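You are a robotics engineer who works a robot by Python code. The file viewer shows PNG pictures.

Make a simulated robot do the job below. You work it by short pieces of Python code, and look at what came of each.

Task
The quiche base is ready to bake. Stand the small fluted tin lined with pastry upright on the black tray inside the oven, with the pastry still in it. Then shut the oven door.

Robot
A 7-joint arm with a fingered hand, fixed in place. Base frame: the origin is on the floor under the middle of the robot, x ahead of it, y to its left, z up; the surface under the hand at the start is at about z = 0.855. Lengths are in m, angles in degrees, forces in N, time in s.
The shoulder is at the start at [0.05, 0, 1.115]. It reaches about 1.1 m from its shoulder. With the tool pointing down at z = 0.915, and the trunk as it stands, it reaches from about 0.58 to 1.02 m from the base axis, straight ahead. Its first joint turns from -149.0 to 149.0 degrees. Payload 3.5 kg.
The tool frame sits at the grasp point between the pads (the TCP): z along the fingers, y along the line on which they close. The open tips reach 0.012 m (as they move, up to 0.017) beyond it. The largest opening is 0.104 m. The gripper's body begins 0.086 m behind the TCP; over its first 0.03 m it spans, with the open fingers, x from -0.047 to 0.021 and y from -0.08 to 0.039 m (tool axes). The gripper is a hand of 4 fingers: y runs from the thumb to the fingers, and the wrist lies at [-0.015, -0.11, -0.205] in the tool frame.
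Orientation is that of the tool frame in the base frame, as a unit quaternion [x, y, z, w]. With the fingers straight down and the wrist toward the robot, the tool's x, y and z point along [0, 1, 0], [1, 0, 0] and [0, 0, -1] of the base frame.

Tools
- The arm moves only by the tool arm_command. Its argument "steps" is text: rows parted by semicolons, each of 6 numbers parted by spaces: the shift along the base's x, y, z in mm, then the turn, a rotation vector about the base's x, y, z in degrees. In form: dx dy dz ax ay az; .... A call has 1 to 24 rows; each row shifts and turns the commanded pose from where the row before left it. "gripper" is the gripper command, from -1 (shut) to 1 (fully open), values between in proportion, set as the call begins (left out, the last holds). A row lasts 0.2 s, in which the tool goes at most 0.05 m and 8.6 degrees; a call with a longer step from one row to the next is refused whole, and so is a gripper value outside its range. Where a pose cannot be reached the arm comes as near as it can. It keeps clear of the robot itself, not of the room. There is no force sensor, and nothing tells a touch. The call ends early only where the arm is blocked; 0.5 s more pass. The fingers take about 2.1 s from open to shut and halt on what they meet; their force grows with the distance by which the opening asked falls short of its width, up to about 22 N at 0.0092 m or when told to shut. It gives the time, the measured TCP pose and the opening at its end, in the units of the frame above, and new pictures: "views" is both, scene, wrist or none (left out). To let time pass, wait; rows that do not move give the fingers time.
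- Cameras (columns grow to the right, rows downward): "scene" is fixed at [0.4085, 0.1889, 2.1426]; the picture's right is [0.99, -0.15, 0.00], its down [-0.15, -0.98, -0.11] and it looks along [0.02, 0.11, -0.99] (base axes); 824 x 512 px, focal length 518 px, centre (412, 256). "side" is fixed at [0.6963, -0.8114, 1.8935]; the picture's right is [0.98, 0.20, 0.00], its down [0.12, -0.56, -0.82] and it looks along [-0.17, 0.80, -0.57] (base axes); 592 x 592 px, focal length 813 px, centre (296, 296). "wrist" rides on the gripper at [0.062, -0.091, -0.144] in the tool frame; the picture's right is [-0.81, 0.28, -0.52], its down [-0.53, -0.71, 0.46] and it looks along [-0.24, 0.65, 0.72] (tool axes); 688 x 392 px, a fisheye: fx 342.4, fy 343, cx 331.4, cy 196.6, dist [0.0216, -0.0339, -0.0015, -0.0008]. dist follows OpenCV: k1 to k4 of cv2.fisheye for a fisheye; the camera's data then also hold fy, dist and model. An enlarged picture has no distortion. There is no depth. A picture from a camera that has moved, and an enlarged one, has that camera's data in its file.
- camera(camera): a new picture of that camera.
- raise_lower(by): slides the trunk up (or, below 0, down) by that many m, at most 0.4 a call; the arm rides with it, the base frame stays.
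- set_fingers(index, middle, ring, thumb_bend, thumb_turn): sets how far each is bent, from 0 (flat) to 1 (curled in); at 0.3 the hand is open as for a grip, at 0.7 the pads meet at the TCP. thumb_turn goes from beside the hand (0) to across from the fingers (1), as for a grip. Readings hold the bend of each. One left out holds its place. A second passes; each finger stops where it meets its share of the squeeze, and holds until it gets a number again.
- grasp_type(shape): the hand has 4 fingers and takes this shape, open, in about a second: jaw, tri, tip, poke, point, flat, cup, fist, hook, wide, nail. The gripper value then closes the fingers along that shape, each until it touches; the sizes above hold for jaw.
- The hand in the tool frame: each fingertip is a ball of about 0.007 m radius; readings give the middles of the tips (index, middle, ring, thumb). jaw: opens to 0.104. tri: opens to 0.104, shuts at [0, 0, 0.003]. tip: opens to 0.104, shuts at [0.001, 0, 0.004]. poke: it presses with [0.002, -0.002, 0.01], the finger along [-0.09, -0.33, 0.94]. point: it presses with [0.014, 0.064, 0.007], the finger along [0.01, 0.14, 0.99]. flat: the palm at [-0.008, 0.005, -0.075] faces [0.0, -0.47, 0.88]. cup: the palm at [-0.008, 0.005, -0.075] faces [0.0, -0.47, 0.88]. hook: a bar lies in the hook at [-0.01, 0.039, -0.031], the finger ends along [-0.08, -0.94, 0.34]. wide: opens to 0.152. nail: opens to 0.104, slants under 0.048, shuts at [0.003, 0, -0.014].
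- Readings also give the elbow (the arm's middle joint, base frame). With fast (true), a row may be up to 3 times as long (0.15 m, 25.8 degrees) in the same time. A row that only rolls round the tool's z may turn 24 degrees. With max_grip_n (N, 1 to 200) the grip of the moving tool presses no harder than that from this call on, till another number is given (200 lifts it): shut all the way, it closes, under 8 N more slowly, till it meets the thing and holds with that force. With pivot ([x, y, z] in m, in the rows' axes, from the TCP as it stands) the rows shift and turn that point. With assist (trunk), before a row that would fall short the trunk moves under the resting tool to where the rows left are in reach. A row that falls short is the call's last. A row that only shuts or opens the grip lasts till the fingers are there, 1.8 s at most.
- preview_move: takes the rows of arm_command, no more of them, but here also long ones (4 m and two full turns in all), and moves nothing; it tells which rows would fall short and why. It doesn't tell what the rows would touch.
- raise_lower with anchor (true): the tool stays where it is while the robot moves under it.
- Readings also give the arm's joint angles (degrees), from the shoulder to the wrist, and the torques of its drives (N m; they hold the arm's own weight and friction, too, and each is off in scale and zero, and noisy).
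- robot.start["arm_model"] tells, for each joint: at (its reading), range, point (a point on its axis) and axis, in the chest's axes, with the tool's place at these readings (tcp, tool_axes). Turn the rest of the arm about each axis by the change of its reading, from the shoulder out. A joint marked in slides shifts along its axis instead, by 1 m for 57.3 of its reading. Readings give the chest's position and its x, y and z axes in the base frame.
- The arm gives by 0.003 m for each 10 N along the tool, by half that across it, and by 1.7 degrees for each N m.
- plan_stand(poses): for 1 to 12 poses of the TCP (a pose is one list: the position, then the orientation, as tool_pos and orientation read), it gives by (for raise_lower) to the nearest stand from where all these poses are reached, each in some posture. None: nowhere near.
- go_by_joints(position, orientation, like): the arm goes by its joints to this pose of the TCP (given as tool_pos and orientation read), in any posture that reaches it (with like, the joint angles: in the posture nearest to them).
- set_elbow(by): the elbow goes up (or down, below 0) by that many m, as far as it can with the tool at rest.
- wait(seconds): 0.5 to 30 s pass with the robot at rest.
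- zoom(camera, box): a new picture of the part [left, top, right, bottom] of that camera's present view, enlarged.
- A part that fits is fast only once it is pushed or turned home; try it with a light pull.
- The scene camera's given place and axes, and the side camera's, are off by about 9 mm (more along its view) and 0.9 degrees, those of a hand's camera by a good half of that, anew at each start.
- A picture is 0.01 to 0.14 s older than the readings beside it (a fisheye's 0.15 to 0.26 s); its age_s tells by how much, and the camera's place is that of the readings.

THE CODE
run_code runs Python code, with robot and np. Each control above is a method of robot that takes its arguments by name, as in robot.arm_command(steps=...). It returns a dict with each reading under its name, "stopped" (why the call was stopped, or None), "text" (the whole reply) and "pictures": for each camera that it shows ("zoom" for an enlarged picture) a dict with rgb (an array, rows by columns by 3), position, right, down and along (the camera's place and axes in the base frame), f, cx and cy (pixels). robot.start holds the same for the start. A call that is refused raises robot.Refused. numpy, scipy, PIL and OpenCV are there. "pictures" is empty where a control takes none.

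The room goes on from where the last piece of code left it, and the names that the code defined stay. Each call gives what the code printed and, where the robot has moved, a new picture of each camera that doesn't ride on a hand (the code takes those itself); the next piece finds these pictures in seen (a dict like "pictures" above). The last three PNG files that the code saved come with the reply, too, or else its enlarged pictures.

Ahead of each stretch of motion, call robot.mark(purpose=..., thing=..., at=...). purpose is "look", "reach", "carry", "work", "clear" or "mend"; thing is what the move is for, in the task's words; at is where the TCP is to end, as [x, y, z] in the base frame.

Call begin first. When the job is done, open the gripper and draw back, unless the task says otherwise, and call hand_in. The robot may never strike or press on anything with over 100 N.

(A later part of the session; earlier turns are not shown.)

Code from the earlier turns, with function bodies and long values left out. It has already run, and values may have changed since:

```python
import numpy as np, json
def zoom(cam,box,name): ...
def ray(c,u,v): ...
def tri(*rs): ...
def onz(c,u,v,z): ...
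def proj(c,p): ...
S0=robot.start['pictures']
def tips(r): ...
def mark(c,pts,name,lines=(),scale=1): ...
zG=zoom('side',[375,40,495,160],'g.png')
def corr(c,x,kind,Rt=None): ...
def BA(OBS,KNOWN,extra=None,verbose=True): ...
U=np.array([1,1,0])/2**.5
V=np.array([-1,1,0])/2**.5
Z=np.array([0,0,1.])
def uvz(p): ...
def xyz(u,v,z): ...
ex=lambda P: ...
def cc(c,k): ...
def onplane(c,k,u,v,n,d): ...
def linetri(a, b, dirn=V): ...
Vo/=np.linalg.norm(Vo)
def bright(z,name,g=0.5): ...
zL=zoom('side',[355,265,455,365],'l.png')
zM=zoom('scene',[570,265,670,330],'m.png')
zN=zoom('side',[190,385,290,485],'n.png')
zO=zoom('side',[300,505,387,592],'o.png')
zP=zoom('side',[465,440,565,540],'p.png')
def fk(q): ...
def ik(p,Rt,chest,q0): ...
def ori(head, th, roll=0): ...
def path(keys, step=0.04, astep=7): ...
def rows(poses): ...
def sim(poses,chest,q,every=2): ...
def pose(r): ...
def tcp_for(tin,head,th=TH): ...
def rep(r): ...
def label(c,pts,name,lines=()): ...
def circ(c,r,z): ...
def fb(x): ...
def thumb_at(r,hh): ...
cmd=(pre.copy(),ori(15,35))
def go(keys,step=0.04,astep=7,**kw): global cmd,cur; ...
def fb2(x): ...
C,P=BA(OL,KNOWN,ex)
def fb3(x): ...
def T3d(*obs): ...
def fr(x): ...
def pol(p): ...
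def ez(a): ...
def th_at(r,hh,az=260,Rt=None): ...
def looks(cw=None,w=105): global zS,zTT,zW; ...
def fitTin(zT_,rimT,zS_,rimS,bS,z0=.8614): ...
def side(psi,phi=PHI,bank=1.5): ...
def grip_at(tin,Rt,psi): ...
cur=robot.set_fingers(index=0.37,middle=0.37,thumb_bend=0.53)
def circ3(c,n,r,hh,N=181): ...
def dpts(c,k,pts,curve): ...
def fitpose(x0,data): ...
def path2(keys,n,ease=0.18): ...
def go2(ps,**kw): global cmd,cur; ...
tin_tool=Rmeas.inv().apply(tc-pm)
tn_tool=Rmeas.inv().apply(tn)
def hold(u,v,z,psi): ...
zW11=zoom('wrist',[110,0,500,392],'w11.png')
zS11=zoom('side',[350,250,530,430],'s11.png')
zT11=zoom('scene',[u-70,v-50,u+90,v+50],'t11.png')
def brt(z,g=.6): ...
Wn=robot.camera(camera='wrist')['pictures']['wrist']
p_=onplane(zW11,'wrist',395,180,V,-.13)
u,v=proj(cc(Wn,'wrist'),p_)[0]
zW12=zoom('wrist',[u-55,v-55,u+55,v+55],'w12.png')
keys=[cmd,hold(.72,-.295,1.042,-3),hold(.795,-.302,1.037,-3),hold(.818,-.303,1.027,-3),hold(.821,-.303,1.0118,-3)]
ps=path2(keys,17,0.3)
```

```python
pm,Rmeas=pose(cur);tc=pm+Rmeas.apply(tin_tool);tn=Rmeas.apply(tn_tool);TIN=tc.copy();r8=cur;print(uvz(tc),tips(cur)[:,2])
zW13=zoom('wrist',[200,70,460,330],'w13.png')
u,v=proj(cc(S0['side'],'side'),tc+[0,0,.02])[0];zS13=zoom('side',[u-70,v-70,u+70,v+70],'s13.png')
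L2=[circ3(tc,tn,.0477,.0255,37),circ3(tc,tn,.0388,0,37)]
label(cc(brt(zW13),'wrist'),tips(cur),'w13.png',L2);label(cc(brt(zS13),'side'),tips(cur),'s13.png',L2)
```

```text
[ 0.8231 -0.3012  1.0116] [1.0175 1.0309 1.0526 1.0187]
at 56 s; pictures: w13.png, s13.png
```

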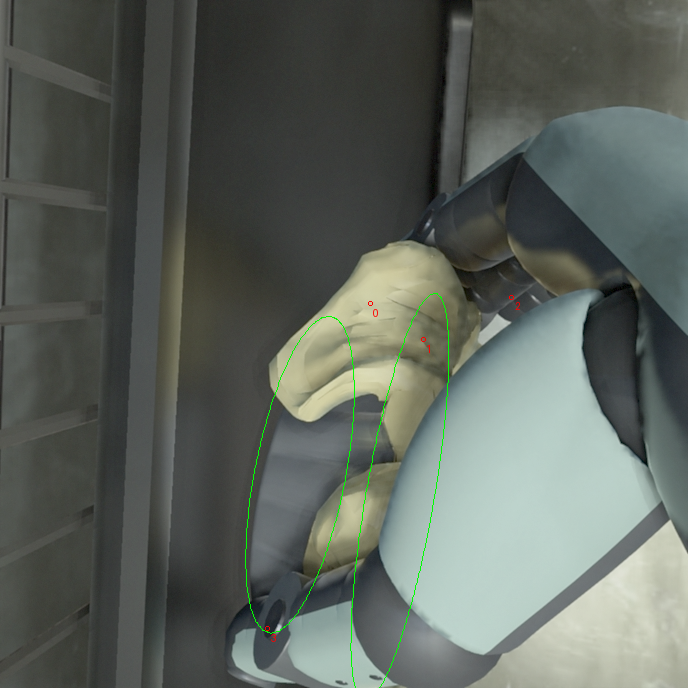

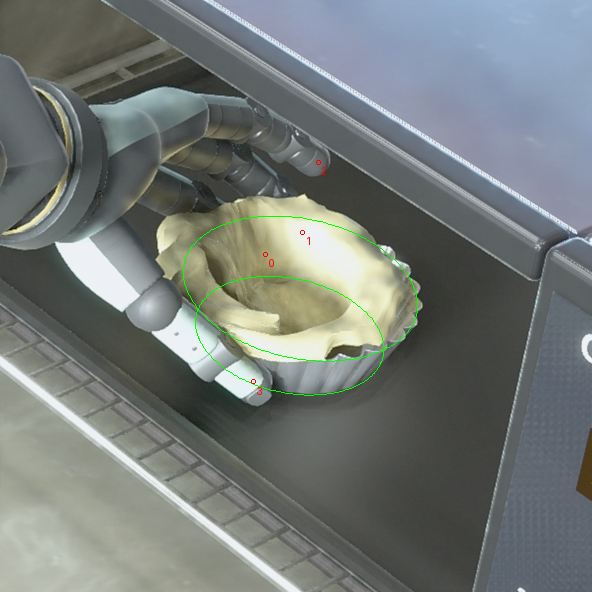

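```python
print('back floor',uvz(linetri((zW12,'wrist',556,650),(zW13,'wrist',437,100),Vo)))
print('back rim',uvz(linetri((zW12,'wrist',601,650),(zW13,'wrist',469,100),Vo)))
print('front bottom',uvz(linetri((zW12,'wrist',251,550),(zW13,'wrist',108,200),Vo)))
print('front rim inner',uvz(linetri((zW12,'wrist',330,550),(zW13,'wrist',187,200),Vo)))
print('front bottom/side',uvz(linetri((zW13,'wrist',108,200),(zS13,'side',200,447),Vo)))
for uu in (.735,.74): print(uvz(onplane(zW13,'wrist',108,200,U,uu)))
for uu in (.965,.975,.985): print(uvz(onplane(zW13,'wrist',437,100,U,uu)),uvz(onplane(zW13,'wrist',469,100,U,uu)))
Wn=robot.camera(camera='wrist')['pictures']['wrist']
u,v=proj(cc(Wn,'wrist'),tips(cur)[3])[0]
zW14=zoom('wrist',[u-55,v-65,u+55,v+45],'w14.png');bright(zW14,'w14.png',.45)
u,v=proj(cc(S0['side'],'side'),tips(cur)[3])[0];zS14=zoom('side',[u-30,v-35,u+45,v+40],'s14.png');bright(zS14,'s14.png',.45)
```

```text
back floor [1.1069 0.006  0.9807]
back rim [1.0119 0.0054 1.014 ]
front bottom [0.7271 0.0038 1.0126]
front rim inner [0.7217 0.0037 1.0268]
front bottom/side [0.7555 0.0039 0.9943]
[ 0.735  -0.2417  1.0083]
[ 0.74   -0.2414  1.0051]
[ 0.965  -0.1834  1.0086] [ 0.965  -0.1832  1.0214]
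[ 0.975  -0.1815  1.0066] [ 0.975  -0.1813  1.0198]
[ 0.985  -0.1796  1.0046] [ 0.985  -0.1794  1.0183]
at 56 s; pictures: w14.png, s14.png
```

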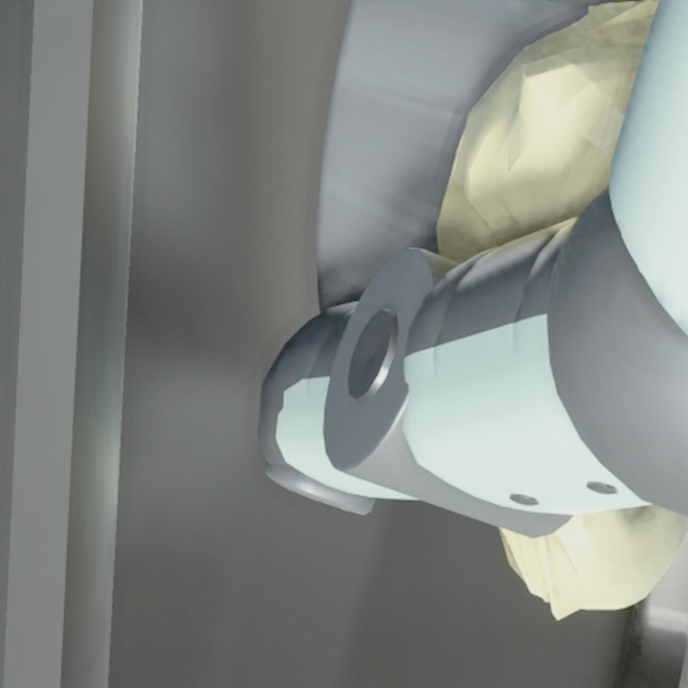

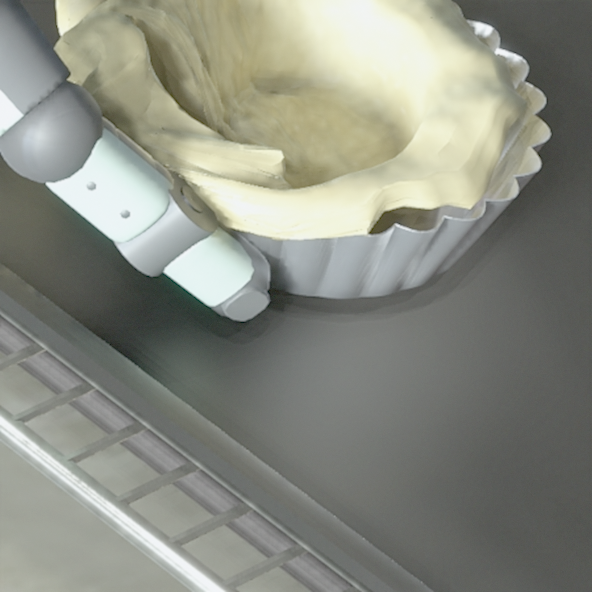

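```python
robot.mark(purpose='carry',thing='small fluted tin lined with pastry',at=(cmd[0]-[0,0,.004]).tolist())
go([(cmd[0]-[0,0,.004],cmd[1])],0.0025,5)
```

```text
stopped None t 56.8 tcp [0.7808, 0.3599, 1.0218] uvz [ 0.8066 -0.2976  1.0218] gap 0.0777 bend [0.34, 0.34, 0.17, 0.58, 0.98]
 q [-23.7, 109.9, 7.8, 7.8, 19.8, -53.4, -84.0] tq [-0.43, 19.58, 11.93, 9.05, 0.04, 0.28, 0.24] chest [-0.0015, 0.0007, 0.9342]
 tips [[0.0061, 0.0554, 0.0029], [-0.0118, 0.0548, 0.0056], [-0.0295, 0.077, -0.0067], [0.0018, -0.0369, 0.0038]]
 err mm [-1.7282  0.2027  0.943 ] [0.0495 0.2205 0.1081]
at 57 s; pictures: scene, side
```

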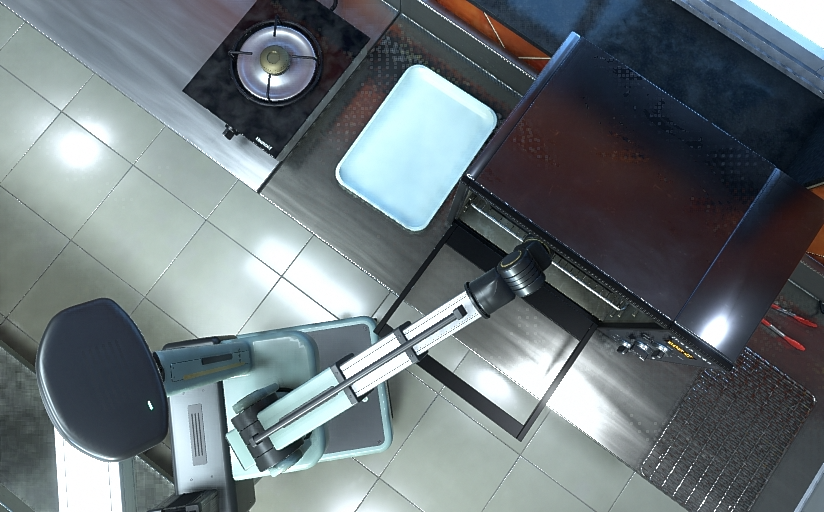

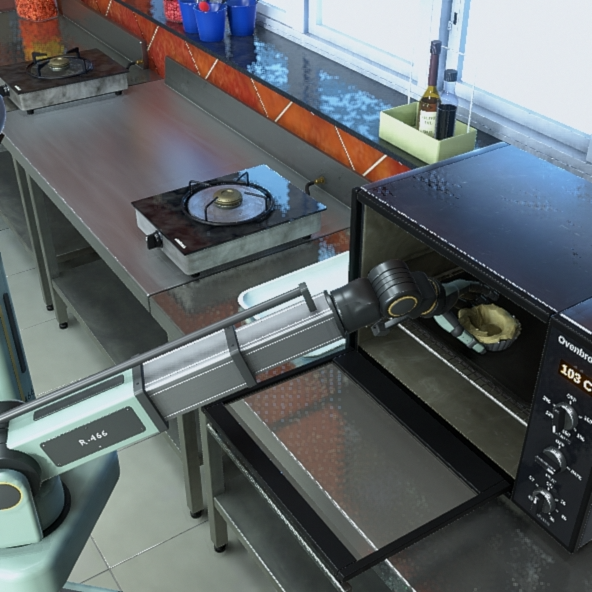

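```python
Wn=robot.camera(camera='wrist')['pictures']['wrist']
u,v=proj(cc(Wn,'wrist'),tips(cur)[3])[0]
zW15=zoom('wrist',[u-55,v-65,u+55,v+45],'w14.png');bright(zW15,'w14.png',.45)
u,v=proj(cc(S0['side'],'side'),tips(r8)[3])[0];zS15=zoom('side',[u-30,v-35,u+45,v+40],'s14.png');bright(zS15,'s14.png',.45)
```

```text
at 57 s; pictures: w14.png, s14.png
```

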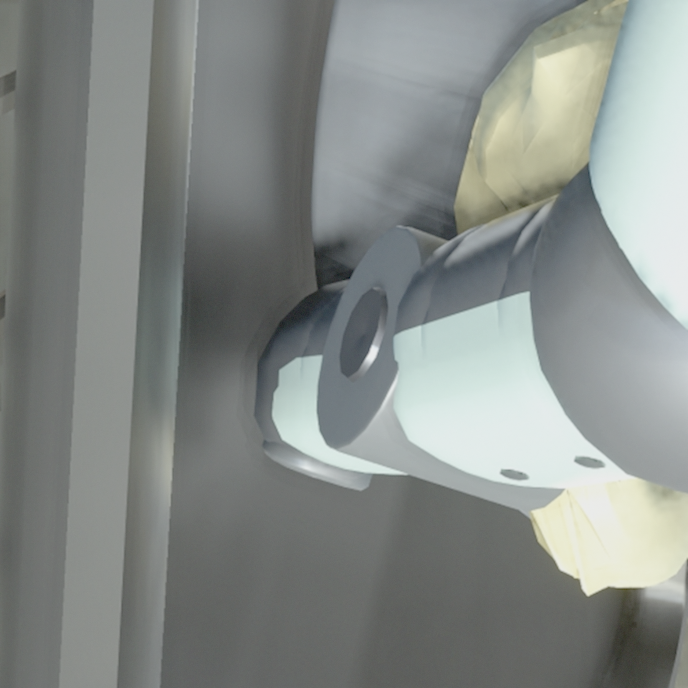

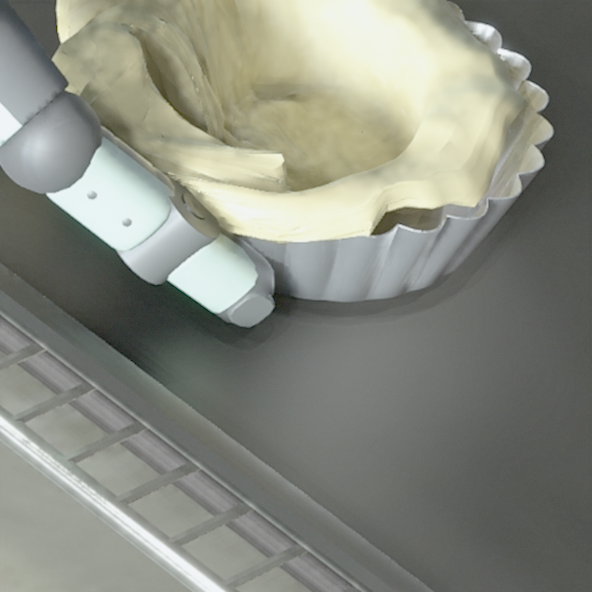

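```python
robot.mark(purpose='clear',thing='small fluted tin lined with pastry',at=cmd[0].tolist())
cur=robot.set_fingers(index=0.12,middle=0.12,thumb_bend=0.27);rep(cur)
```

```text
stopped None t 58.3 tcp [0.7821, 0.36, 1.0197] uvz [ 0.8076 -0.2985  1.0197] gap 0.1284 bend [0.16, 0.17, 0.17, 0.19, 1.0]
 q [-23.7, 109.8, 7.8, 7.8, 19.8, -53.3, -84.0] tq [-0.39, 22.33, 12.33, 9.59, 0.28, 0.57, 0.1] chest [-0.0013, 0.0008, 0.9341]
 tips [[0.0079, 0.0792, -0.0073], [-0.0106, 0.0806, -0.0018], [-0.0295, 0.077, -0.0067], [-0.0008, -0.0646, -0.0002]]
at 58 s; pictures: scene, side
```

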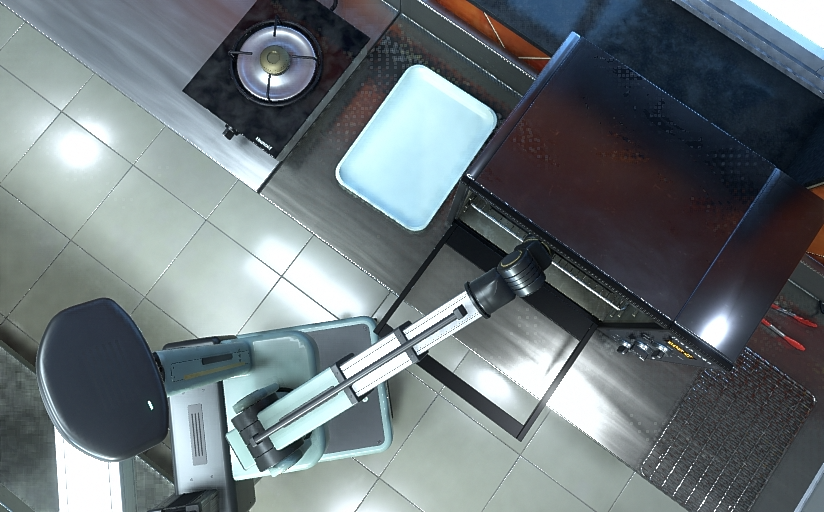

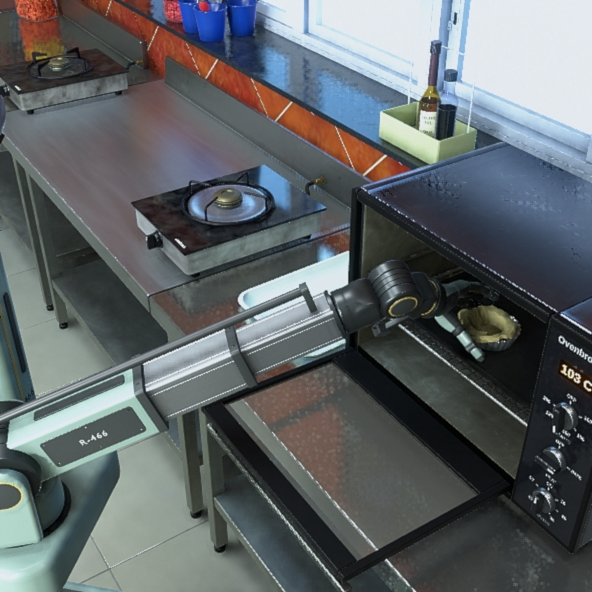

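```python
zW13=zoom('wrist',[190,60,490,360],'w13.png');bright(zW13,'w13.png',.6)
u,v=proj(cc(S0['side'],'side'),tc+[0,0,.02])[0];zS13=zoom('side',[u-70,v-70,u+70,v+70],'s13.png');bright(zS13,'s13.png',.6)
print(robot.preview_move(steps='0 0 0 0 0 0')['text'])
```

```text
every row is in reach
fingertips at the last pose, as now bent (base frame): [[0.774, 0.44, 1.021], [0.791, 0.442, 1.031], [0.799, 0.436, 1.048], [0.779, 0.296, 1.02]]
at 58 s; pictures: scene, side, w13.png, s13.png
```

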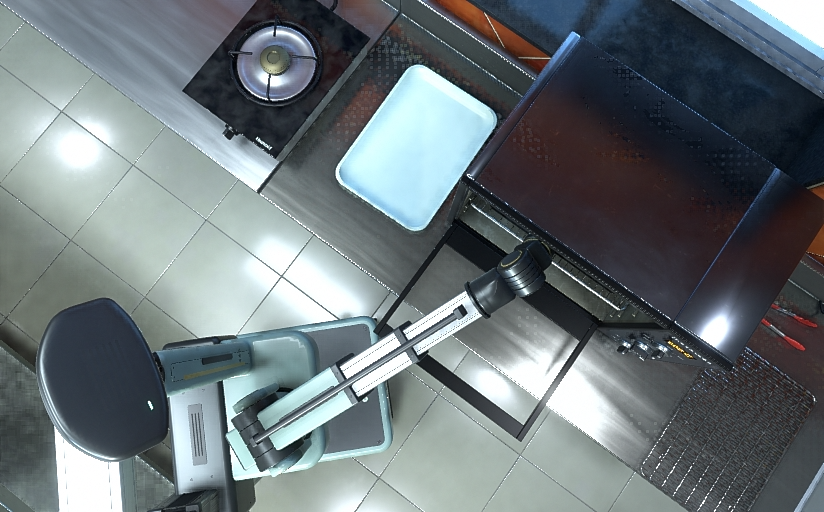

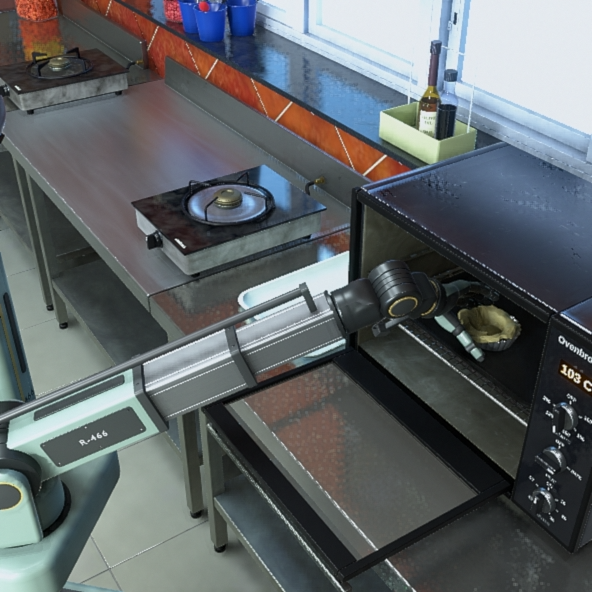

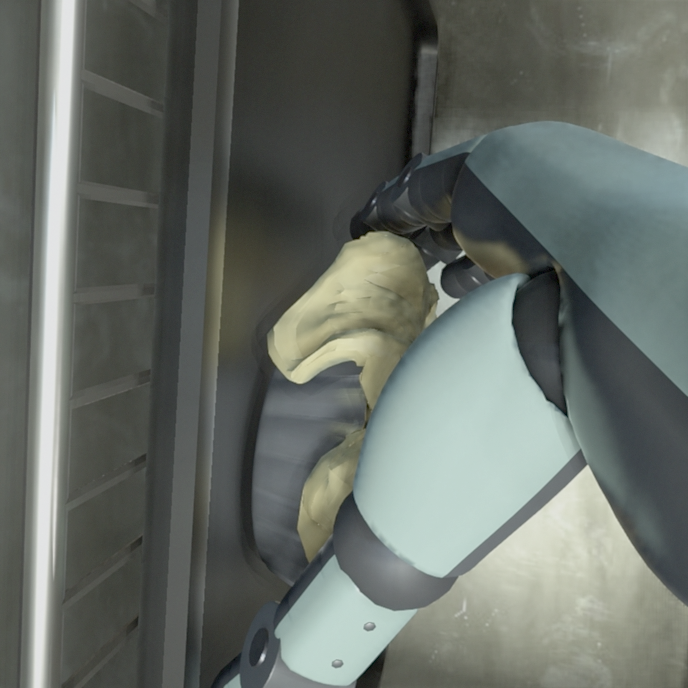

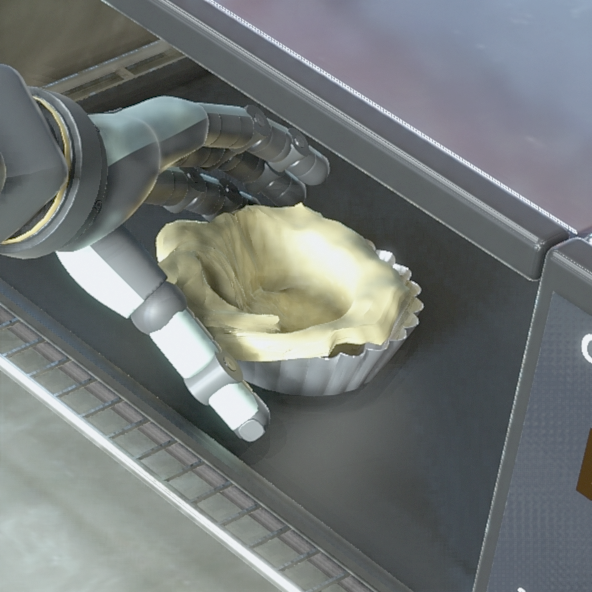

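```python
Rn=cmd[1];p0=cmd[0].copy()
keys=[cmd,(p0+[0,0,.022]-0.018*ez(-3),Rn),(p0+[0,0,.046]-0.05*ez(0),Rn),(xyz(.70,-.29,1.078),Rn),(xyz(.62,-.305,1.082),Rn)]
ps=path2(keys,10,0.3)
for p,Rt in ps: print(uvz(p).round(3),'W',uvz(p+Rt.apply([-.015,-.11,-.205])).round(3),'thumb',uvz(p+Rt.apply(cur['fingertips'][3])).round(3),'idx',pol(p+Rt.apply(cur['fingertips'][0])))
robot.mark(purpose='clear',thing='small fluted tin lined with pastry',at=ps[-1][0].tolist())
go2(ps)
```

```text
[ 0.808 -0.299  1.021] W [ 0.626 -0.264  1.163] thumb [ 0.76  -0.342  1.021] idx r 0.0728 az 105 h 0.0090
[ 0.803 -0.294  1.03 ] W [ 0.622 -0.259  1.172] thumb [ 0.756 -0.337  1.03 ] idx r 0.0753 az 110 h 0.0181
[ 0.795 -0.285  1.044] W [ 0.613 -0.251  1.185] thumb [ 0.747 -0.329  1.043] idx r 0.0806 az 118 h 0.0317
[ 0.779 -0.27   1.061] W [ 0.598 -0.235  1.203] thumb [ 0.732 -0.314  1.061] idx r 0.0924 az 130 h 0.0493
[ 0.763 -0.262  1.07 ] W [ 0.581 -0.227  1.212] thumb [ 0.715 -0.306  1.07 ] idx r 0.1005 az 140 h 0.0586
[ 0.734 -0.274  1.075] W [ 0.552 -0.24   1.217] thumb [ 0.686 -0.318  1.075] idx r 0.0954 az 158 h 0.0631
[ 0.703 -0.289  1.078] W [ 0.521 -0.255  1.219] thumb [ 0.655 -0.333  1.078] idx r 0.1001 az 178 h 0.0659
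[ 0.675 -0.296  1.08 ] W [ 0.493 -0.262  1.222] thumb [ 0.627 -0.34   1.08 ] idx r 0.1169 az 191 h 0.0680
[ 0.649 -0.301  1.081] W [ 0.468 -0.267  1.223] thumb [ 0.602 -0.345  1.081] idx r 0.1364 az 198 h 0.0695
[ 0.631 -0.304  1.082] W [ 0.449 -0.269  1.224] thumb [ 0.583 -0.347  1.082] idx r 0.1519 az 202 h 0.0701
[ 0.62  -0.305  1.082] W [ 0.438 -0.27   1.224] thumb [ 0.572 -0.348  1.082] idx r 0.1618 az 204 h 0.0702
stopped None t 60.9 tcp [0.6546, 0.2235, 1.0822] uvz [ 0.6209 -0.3048  1.0822] gap 0.1294 bend [0.12, 0.12, 0.17, 0.23, 0.99]
 q [-14.6, 121.8, 4.3, 4.3, 25.5, -67.5, -87.4] tq [-0.53, 17.13, 19.5, 15.1, 0.26, 0.54, 0.16] chest [-0.0014, 0.0006, 0.9341]
 tips [[0.009, 0.0813, -0.0105], [-0.0117, 0.0882, -0.0052], [-0.0295, 0.077, -0.0067], [-0.0009, -0.0627, 0.0013]]
 err mm [0.5262 0.7614 0.2   ] [0.0495 0.2205 0.1081]
at 61 s; pictures: scene, side
```

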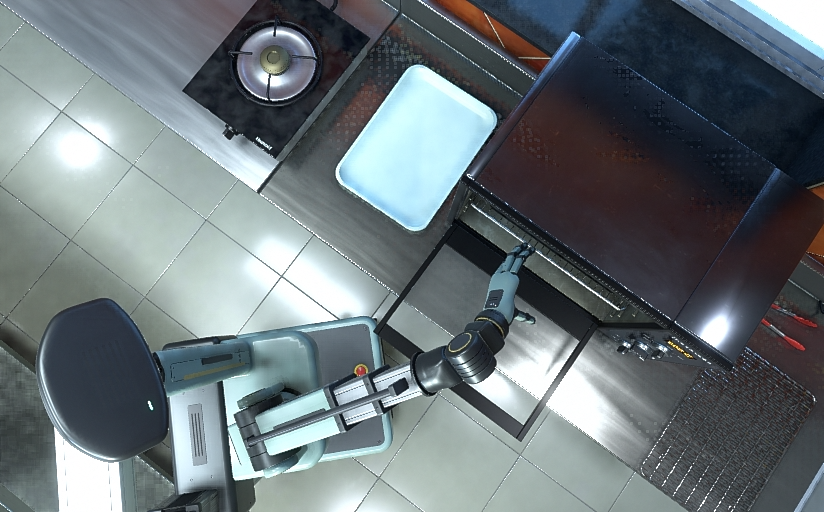

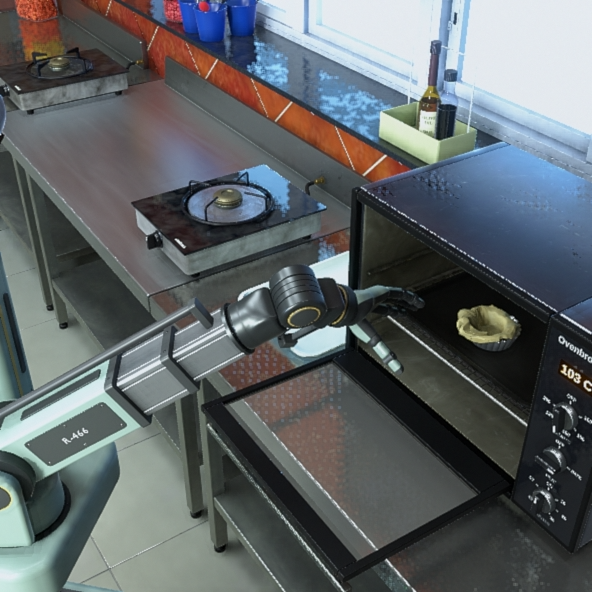

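```python
Wn=robot.camera(camera='wrist')['pictures']['wrist']
u,v=proj(cc(Wn,'wrist'),tc+[0,0,.02])[0]
zW16=zoom('wrist',[u-70,v-70,u+70,v+70],'w16.png');bright(zW16,'w16.png',.6)
u,v=proj(cc(S0['side'],'side'),tc+[0,0,.02])[0];zS16=zoom('side',[u-60,v-60,u+60,v+60],'s16.png');bright(zS16,'s16.png',.6)
vm=(uvz(P['dFL'])[1]+uvz(P['dFR'])[1])/2;print('mid',vm,uvz(P['dFL']),uvz(P['dFR']))
for hw in (.17,.18,.19,.2,.21):
    print(hw,uvz(onplane(zN,'side',103,236,V,vm+hw)),uvz(onplane(zO,'side',297,590,V,vm-hw)),uvz(onplane(zO,'side',356,562,V,vm-hw)))
print('door end R',[uvz(onplane(zO,'side',*a,V,uvz(P['dFR'])[1])) for a in [(296,493),(294,532)]])
print('door hinge end',[uvz(onplane(zP,'side',*a,V,uvz(P['dFR'])[1])) for a in [(271,264),(264,298)]])
zO2=zoom('side',[322,552,362,592],'o2.png');bright(zO2,'o2.png',.6)
```

```text
mid -0.3017278382388909 [ 0.3547 -0.0941  0.9236] [ 0.3554 -0.5094  0.9233]
0.17 [ 0.3452 -0.1317  0.9142] [ 0.3894 -0.4717  0.8181] [ 0.4058 -0.4717  0.8155]
0.18 [ 0.3498 -0.1217  0.9038] [ 0.3814 -0.4817  0.8362] [ 0.3975 -0.4817  0.8337]
0.19 [ 0.3544 -0.1117  0.8933] [ 0.3734 -0.4917  0.8543] [ 0.3893 -0.4917  0.8518]
0.2 [ 0.359  -0.1017  0.8828] [ 0.3655 -0.5017  0.8724] [ 0.381  -0.5017  0.87  ]
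0.21 [ 0.3635 -0.0917  0.8724] [ 0.3575 -0.5117  0.8905] [ 0.3728 -0.5117  0.8881]
door end R [array([ 0.3578, -0.5094,  0.9199]), array([ 0.3578, -0.5094,  0.907 ])]
door hinge end [array([ 0.6845, -0.5094,  0.909 ]), array([ 0.6847, -0.5094,  0.8956])]
at 61 s; pictures: w16.png, s16.png, o2.png
```

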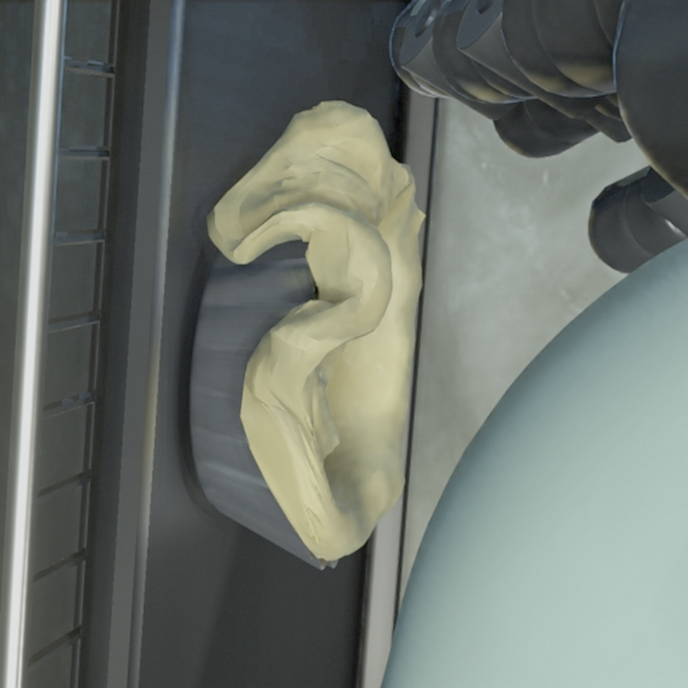

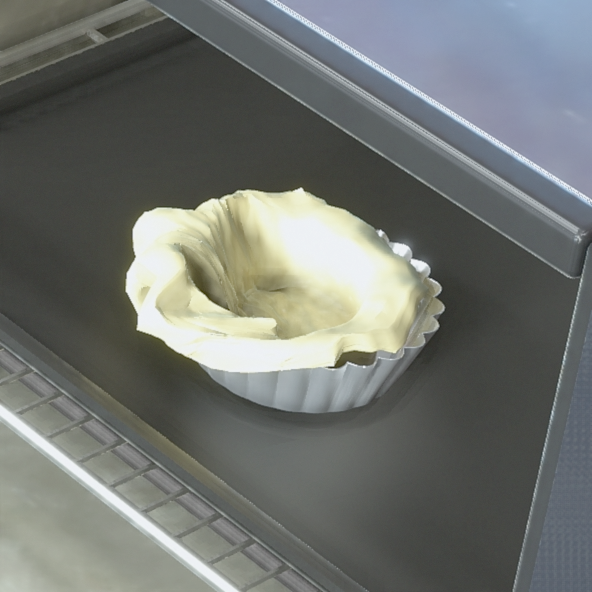

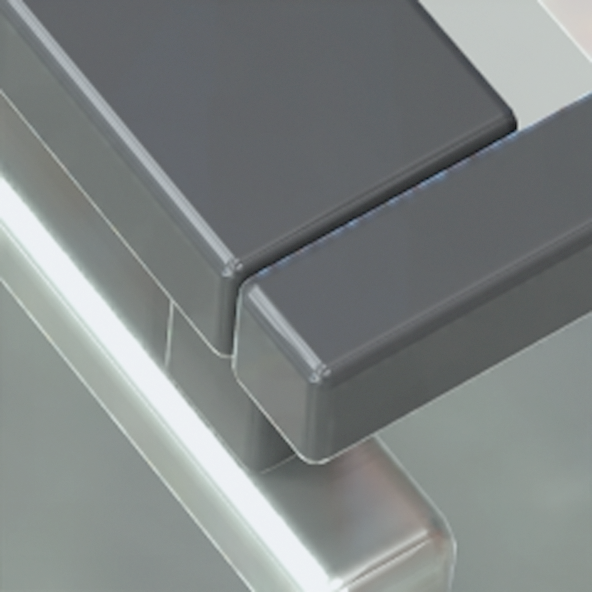

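```python
p_s,R_s=pose(robot.start)
def totool(u,v,x):
    o,d=ray(cc(zG,'side'),u,v);o=R_s.inv().apply(o-p_s);d=R_s.inv().apply(d);return o+d*(x-o[0])/d[0]
for n,a,x in [('ring MCP',(420,243),-.028),('ring PIP',(482,368),-.036),('ring DIP',(490,452),-.035),('ring tip',(480,494),-.028),('ring PIP back',(505,365),-.028),('mid PIP back',(538,340),-.011),('mid mid back',(533,390),-.011),('mid DIP back',(530,440),-.011),('mid prox back',(485,265),-.011),('knuckle',(443,190),-.011)]:
    print(n,totool(*a,x))
HG=np.array([.685,.902]);VD=-0.44
Uo=np.cross(Vo*[1,1,0],Z);Uo/=np.linalg.norm(Uo);HEADD=np.degrees(np.arctan2(Uo[1],Uo[0]));print(HEADD)
def doorpt(al,d,n):
    a=np.radians(al);return HG+d*np.array([-np.cos(a),np.sin(a)])+n*np.array([-np.sin(a),-np.cos(a)])
CT=np.array([-.011,.073,-.030])
def doorpose(al,gap=0,slide=0):
    th=68-53*(al-2)/88;Rt=ori(45,th);c=doorpt(al,.313+slide,.0475+gap)
    return (xyz(c[0],VD,c[1])-Rt.apply(CT),Rt)
keysT=[cmd,(xyz(.50,-.36,1.075),ori(15,48,-55)),(xyz(.34,-.425,1.02),ori(38,52,-15)),(xyz(.255,-.44,.90),ori(45,62)),doorpose(2,.025,.075),doorpose(2,.022,.0)]
psT=path2(keysT,22,0.15)
q=sim(psT,0.9341,np.array(cur['joint angles']))
print(max(np.linalg.norm(a[0]-b[0]) for a,b in zip(psT,psT[1:])),max(np.degrees((a[1]*b[1].inv()).magnitude()) for a,b in zip(psT,psT[1:])))
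psD=[doorpose(2,.022)]+[doorpose(a) for a in np.linspace(2,90,20)]
sim(psD,0.9341,q,3)
print(robot.preview_move(steps=rows(psT))['text'])
```

```text
ring MCP [-0.028   0.0313 -0.0792]
ring PIP [-0.036   0.0542 -0.0444]
ring DIP [-0.035   0.0599 -0.017 ]
ring tip [-0.028   0.0587  0.0001]
ring PIP back [-0.028   0.0611 -0.0427]
mid PIP back [-0.011   0.0705 -0.0449]
mid mid back [-0.011   0.0711 -0.0285]
mid DIP back [-0.011   0.0723 -0.012 ]
mid prox back [-0.011   0.0516 -0.0676]
knuckle [-0.011   0.0363 -0.0901]
45.33543190042272
0 [ 0.62  -0.305  1.082] [-14.9 121.8   4.3   4.3  25.1 -67.2 -87.3] W [ 0.438 -0.27   1.224]
2 [ 0.591 -0.319  1.081] [-10.  122.1   3.6   3.6  32.2 -67.1 -87. ] W [ 0.401 -0.293  1.215]
4 [ 0.535 -0.345  1.078] [ -0.2 121.6   2.6   2.6  45.9 -67.7 -86.6] W [ 0.332 -0.331  1.192]
6 [ 0.473 -0.372  1.071] [ 11.2 119.6   1.8   1.8  60.5 -70.6 -85.9] W [ 0.258 -0.37   1.163]
8 [ 0.407 -0.401  1.053] [ 23.1 115.3   1.3   1.3  73.7 -76.3 -85.3] W [ 0.185 -0.409  1.124]
10 [ 0.348 -0.423  1.025] [ 33.  108.8   0.9   0.9  84.1 -81.6 -84. ] W [ 0.121 -0.437  1.074]
12 [ 0.296 -0.434  0.981] [ 40.9 100.1   0.6   0.6  91.9 -87.  -87.2] W [ 0.065 -0.45   1.008]
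14 [ 0.258 -0.44   0.918] [ 46.4  88.4   0.5   0.5  97.5 -92.  -93. ] W [ 0.025 -0.455  0.923]
16 [ 0.261 -0.438  0.842] [  45.9   76.3    0.8    0.8  100.6  -93.5 -103.4] W [ 0.029 -0.453  0.833]
18 [ 0.285 -0.431  0.77 ] [  42.4   65.6    1.4    1.4  103.9  -93.5 -114.3] W [ 0.054 -0.446  0.749]
20 [ 0.33  -0.428  0.764] [  36.1   64.6    1.6    1.6  107.3  -88.7 -116.8] W [ 0.099 -0.443  0.739]
22 [ 0.37  -0.429  0.765] [  30.7   65.1    1.8    1.8  109.7  -83.9 -117.9] W [ 0.139 -0.444  0.739]
0.04386248769794639 6.671398144946474
0 [ 0.37  -0.429  0.765] [  30.7   65.1    1.8    1.8  109.7  -83.9 -117.9] W [ 0.139 -0.444  0.739]
3 [ 0.362 -0.429  0.838] [  32.1   76.6    0.9    0.9  102.3  -79.8 -105.6] W [ 0.129 -0.444  0.835]
6 [ 0.363 -0.429  0.915] [ 31.6  91.6   0.5   0.5  90.7 -76.6 -88.6] W [ 0.132 -0.444  0.947]
9 [ 0.382 -0.429  0.989] [ 28.1 105.6   1.2   1.2  78.1 -75.9 -71.9] W [ 0.159 -0.444  1.054]
12 [ 0.419 -0.429  1.055] [ 22.2 116.1   2.6   2.6  65.3 -77.5 -58. ] W [ 0.207 -0.444  1.151]
15 [ 0.469 -0.429  1.11 ] [ 14.7 122.5   4.6   4.6  53.1 -80.3 -47.6] W [ 0.273 -0.444  1.236]
18 [ 0.53  -0.429  1.15 ] [  6.9 125.4   6.7   6.7  41.9 -83.5 -40.2] W [ 0.355 -0.444  1.303]
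20 [ 0.575 -0.429  1.167] [  2.  125.8   8.2   8.2  35.2 -85.7 -36.5] W [ 0.415 -0.444  1.337]
every row is in reach
fingertips at the last pose, as now bent (base frame): [[0.573, -0.02, 0.842], [0.592, -0.028, 0.848], [0.601, -0.045, 0.838], [0.549, -0.057, 0.706]]
at 61 s; pictures: scene, side
```

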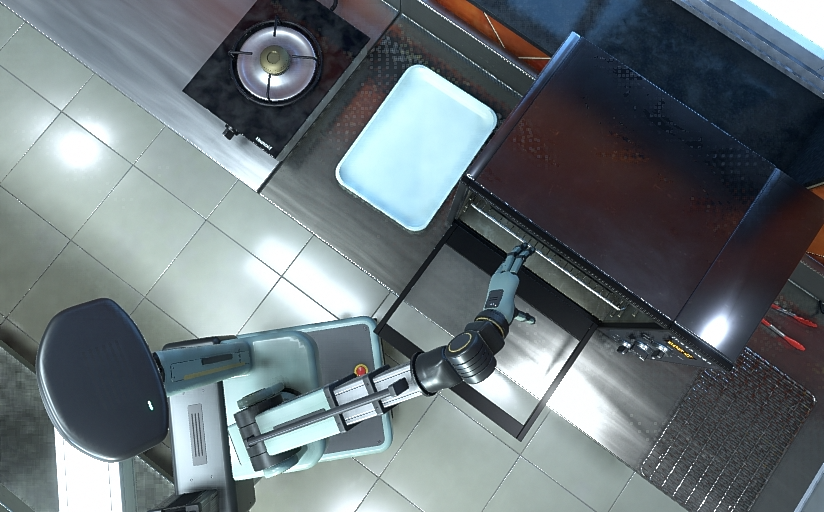

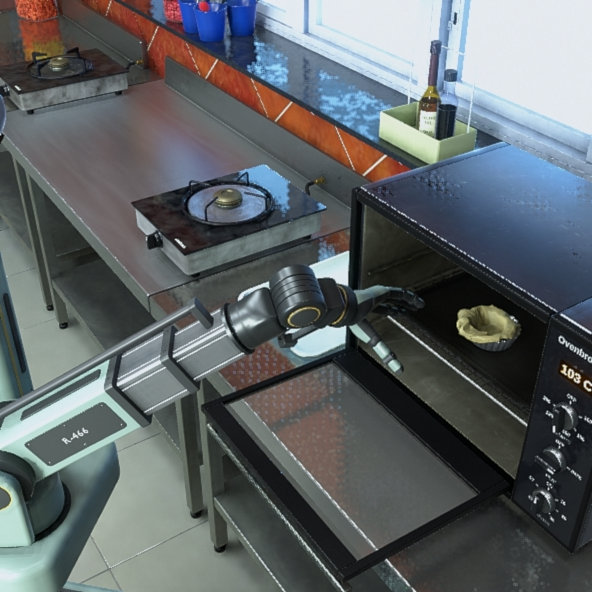

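```python
robot.mark(purpose='reach',thing='oven door handle',at=psT[-1][0].tolist())
go2(psT,gripper=1,max_grip_n=200)
```

```text
stopped None t 66.3 tcp [0.5641, -0.0426, 0.7644] uvz [ 0.3688 -0.429   0.7644] gap 0.097 bend [0.32, 0.3, 0.3, 0.34, 0.97]
 q [30.9, 65.1, 1.9, 1.9, 109.5, -84.0, -117.8] tq [-0.23, 13.92, -15.29, -11.26, 0.82, -0.78, 0.03] chest [-0.0008, 0.0012, 0.9346]
 tips [[0.0063, 0.054, 0.0035], [-0.0107, 0.0602, 0.0034], [-0.0276, 0.059, 0.0008], [0.0001, -0.059, 0.0022]]
 err mm [-1.0441 -1.0464 -0.1433] [-0.0657  0.0086  0.0095]
at 66 s; pictures: scene, side
```

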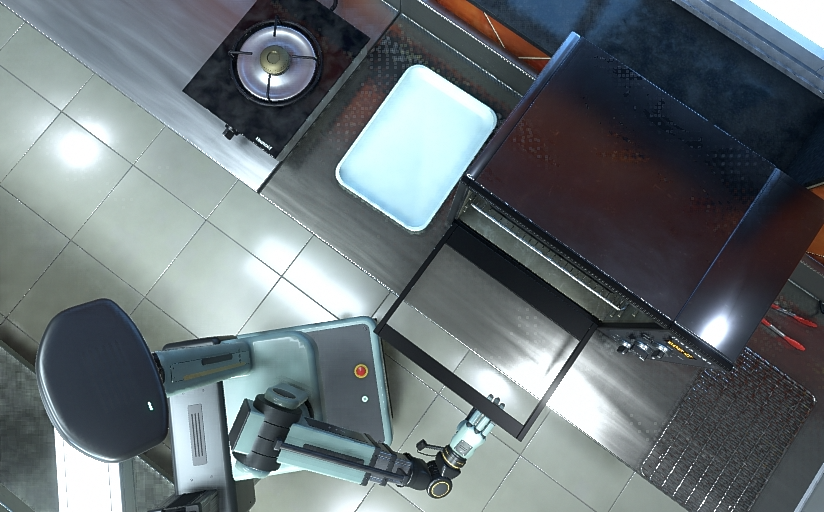

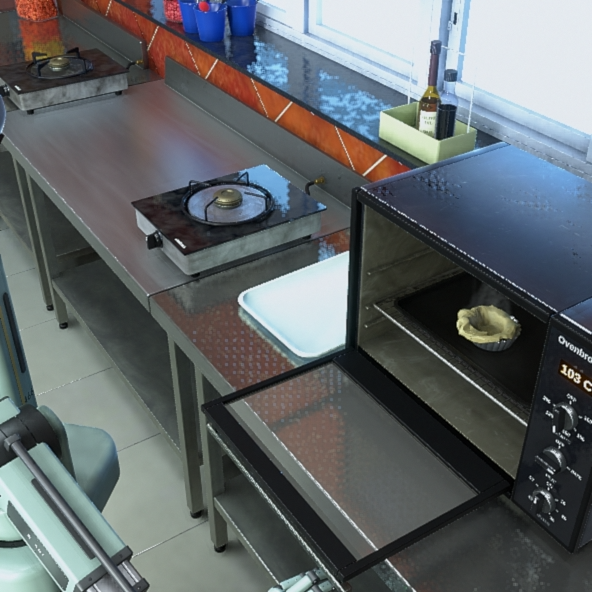

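```python
def doorlines(al):
    out=[]
    def P3(d,n,v): c=doorpt(al,d,n);return xyz(c[0],v,c[1])
    out.append([P3(0,-.007,-.094),P3(.329,-.007,-.094),P3(.329,-.007,-.509),P3(0,-.007,-.509)])
    out.append([P3(.329,.007,-.094),P3(.329,.007,-.509),P3(0,.007,-.509)])
    out.append([P3(.3035,.0475,-.098),P3(.3225,.0475,-.098),P3(.3225,.0475,-.505),P3(.3035,.0475,-.505),P3(.3035,.0475,-.098)])
    return out
zW17=zoom('wrist',[150,0,542,330],'w17.png');label(cc(brt(zW17),'wrist'),tips(cur),'w17.png',doorlines(2.1))
zS17=zoom('side',[200,400,392,592],'s17.png');label(cc(brt(zS17),'side'),tips(cur),'s17.png',doorlines(2.1))
zT17=zoom('scene',[400,340,600,480],'t17.png');label(cc(zT17,'scene'),tips(cur),'t17.png',doorlines(2.1))
```

```text
at 71 s; pictures: w17.png, s17.png, t17.png
```

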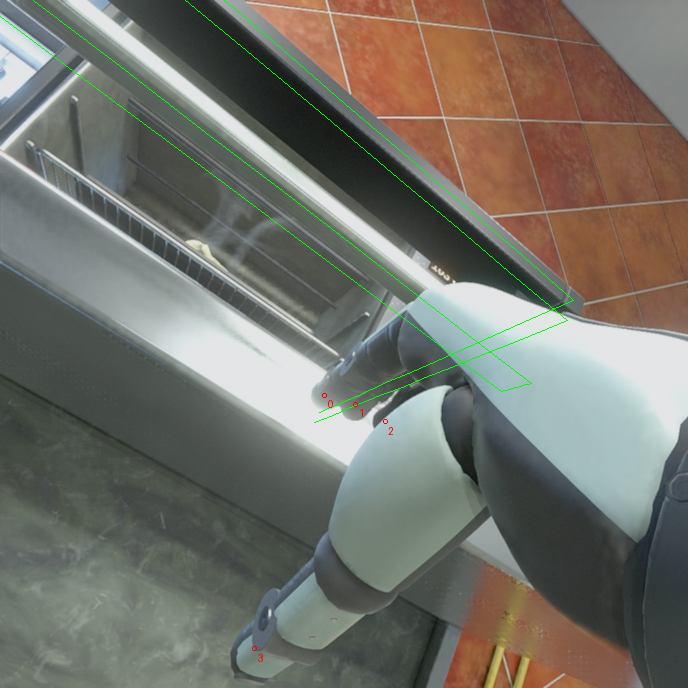

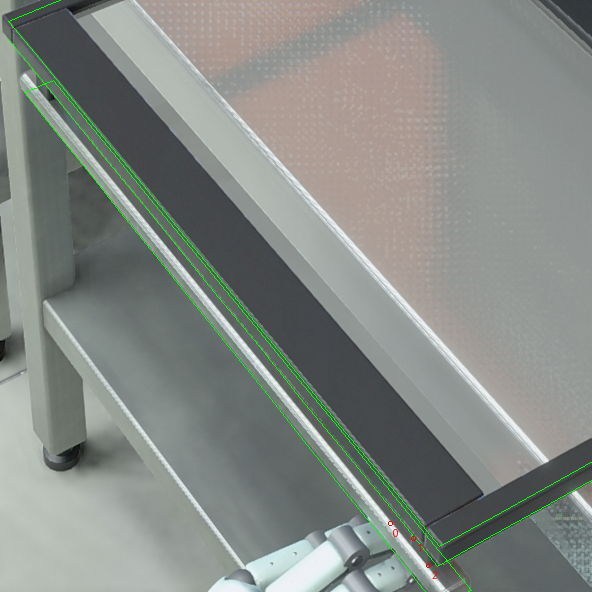

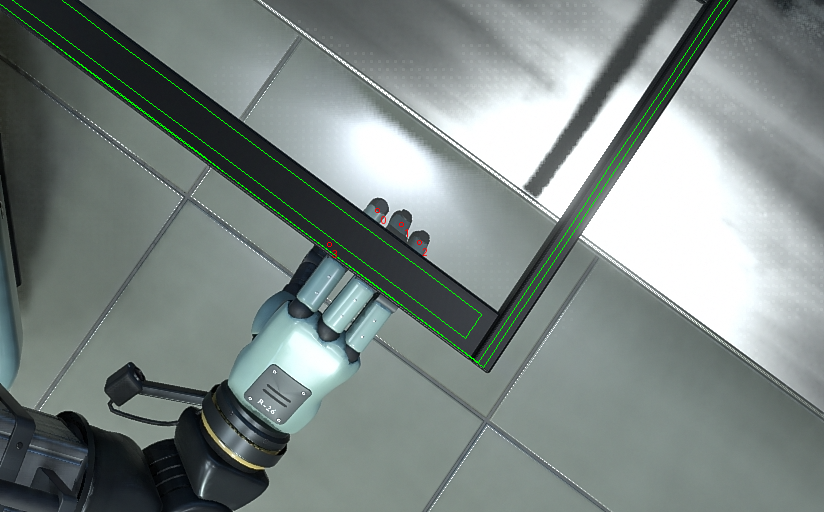

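```python
psD=[cmd,doorpose(2,.012),doorpose(2,.002)]+[doorpose(a) for a in (4,7,11,15,19,22)]
robot.mark(purpose='work',thing='oven door',at=psD[-1][0].tolist())
go2(psD)
zS17=zoom('side',[190,290,492,592],'s17.png');label(cc(brt(zS17),'side'),tips(cur),'s17.png',doorlines(22))
zW17=zoom('wrist',[150,0,542,330],'w17.png');label(cc(brt(zW17),'wrist'),tips(cur),'w17.png',doorlines(22))
```

```text
stopped None t 73.1 tcp [0.5564, -0.0484, 0.895] uvz [ 0.3592 -0.4277  0.895 ] gap 0.0969 bend [0.31, 0.3, 0.3, 0.34, 0.97]
 q [32.2, 87.9, 0.5, 0.5, 93.7, -77.5, -92.9] tq [-2.15, 16.64, -0.78, -0.15, 2.19, -0.2, 0.1] chest [-0.0008, 0.001, 0.9346]
 tips [[0.0062, 0.0559, 0.0048], [-0.0116, 0.0599, 0.0036], [-0.0276, 0.059, 0.0008], [0.0001, -0.059, 0.0022]]
 err mm [-2.2047 -0.3071 -2.9278] [ 0.0853 -0.2014  0.1959]
at 74 s; pictures: scene, side, s17.png, w17.png
```

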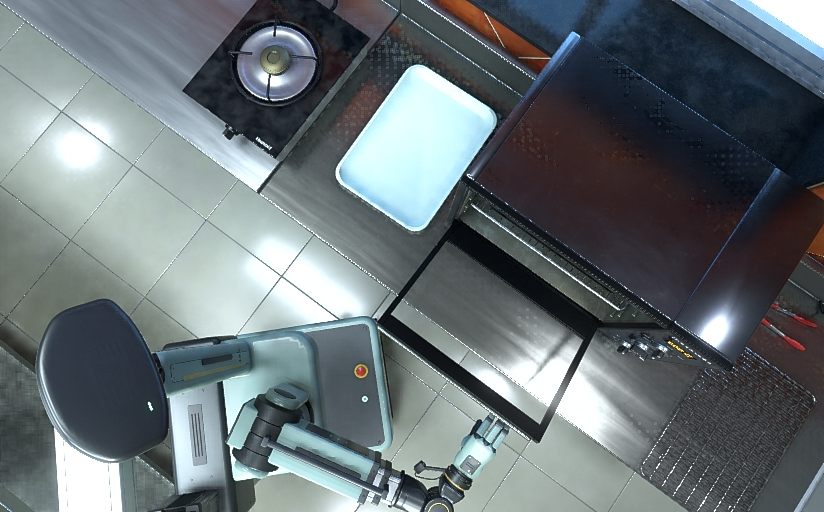

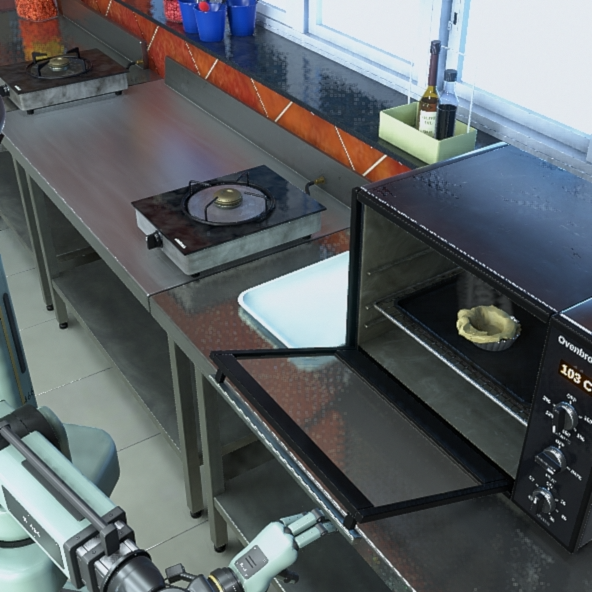

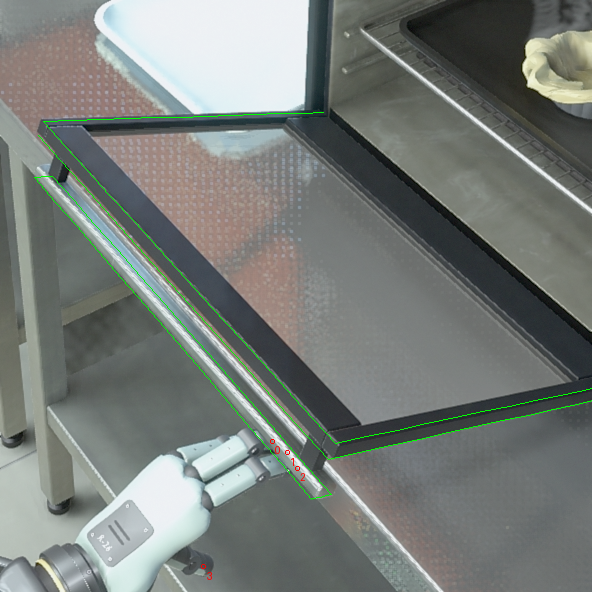

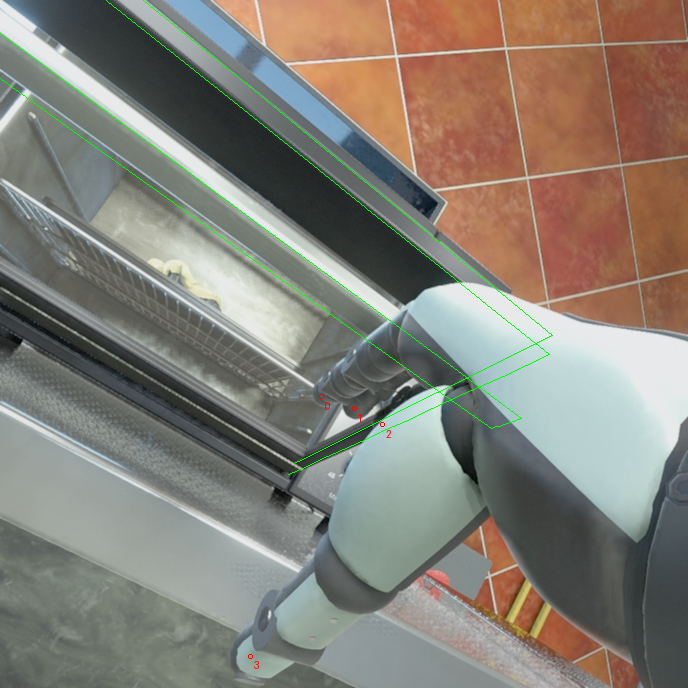

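```python
psD=[cmd]+[doorpose(a) for a in (25,29,34,39,44,49,54,59,64,68.5,72.5,76,79,81.5,83.5,85,86)]
robot.mark(purpose='work',thing='oven door',at=doorpose(90)[0].tolist())
go2(psD)
```

```text
stopped None t 78.3 tcp [0.6954, 0.0893, 1.1577] uvz [ 0.5549 -0.4286  1.1577] gap 0.0974 bend [0.31, 0.3, 0.3, 0.34, 0.97]
 q [4.1, 125.7, 7.6, 7.6, 38.0, -84.8, -38.0] tq [-0.74, 18.89, 20.64, 15.82, 0.41, 0.45, 0.02] chest [-0.0006, 0.0015, 0.9346]
 tips [[0.0063, 0.0576, 0.0034], [-0.0106, 0.0602, 0.0041], [-0.0276, 0.059, 0.0008], [-0.0001, -0.0592, 0.0005]]
 err mm [-0.4649  0.1327 -2.7573] [-0.1421  0.1847 -0.0836]
at 78 s; pictures: scene, side
```

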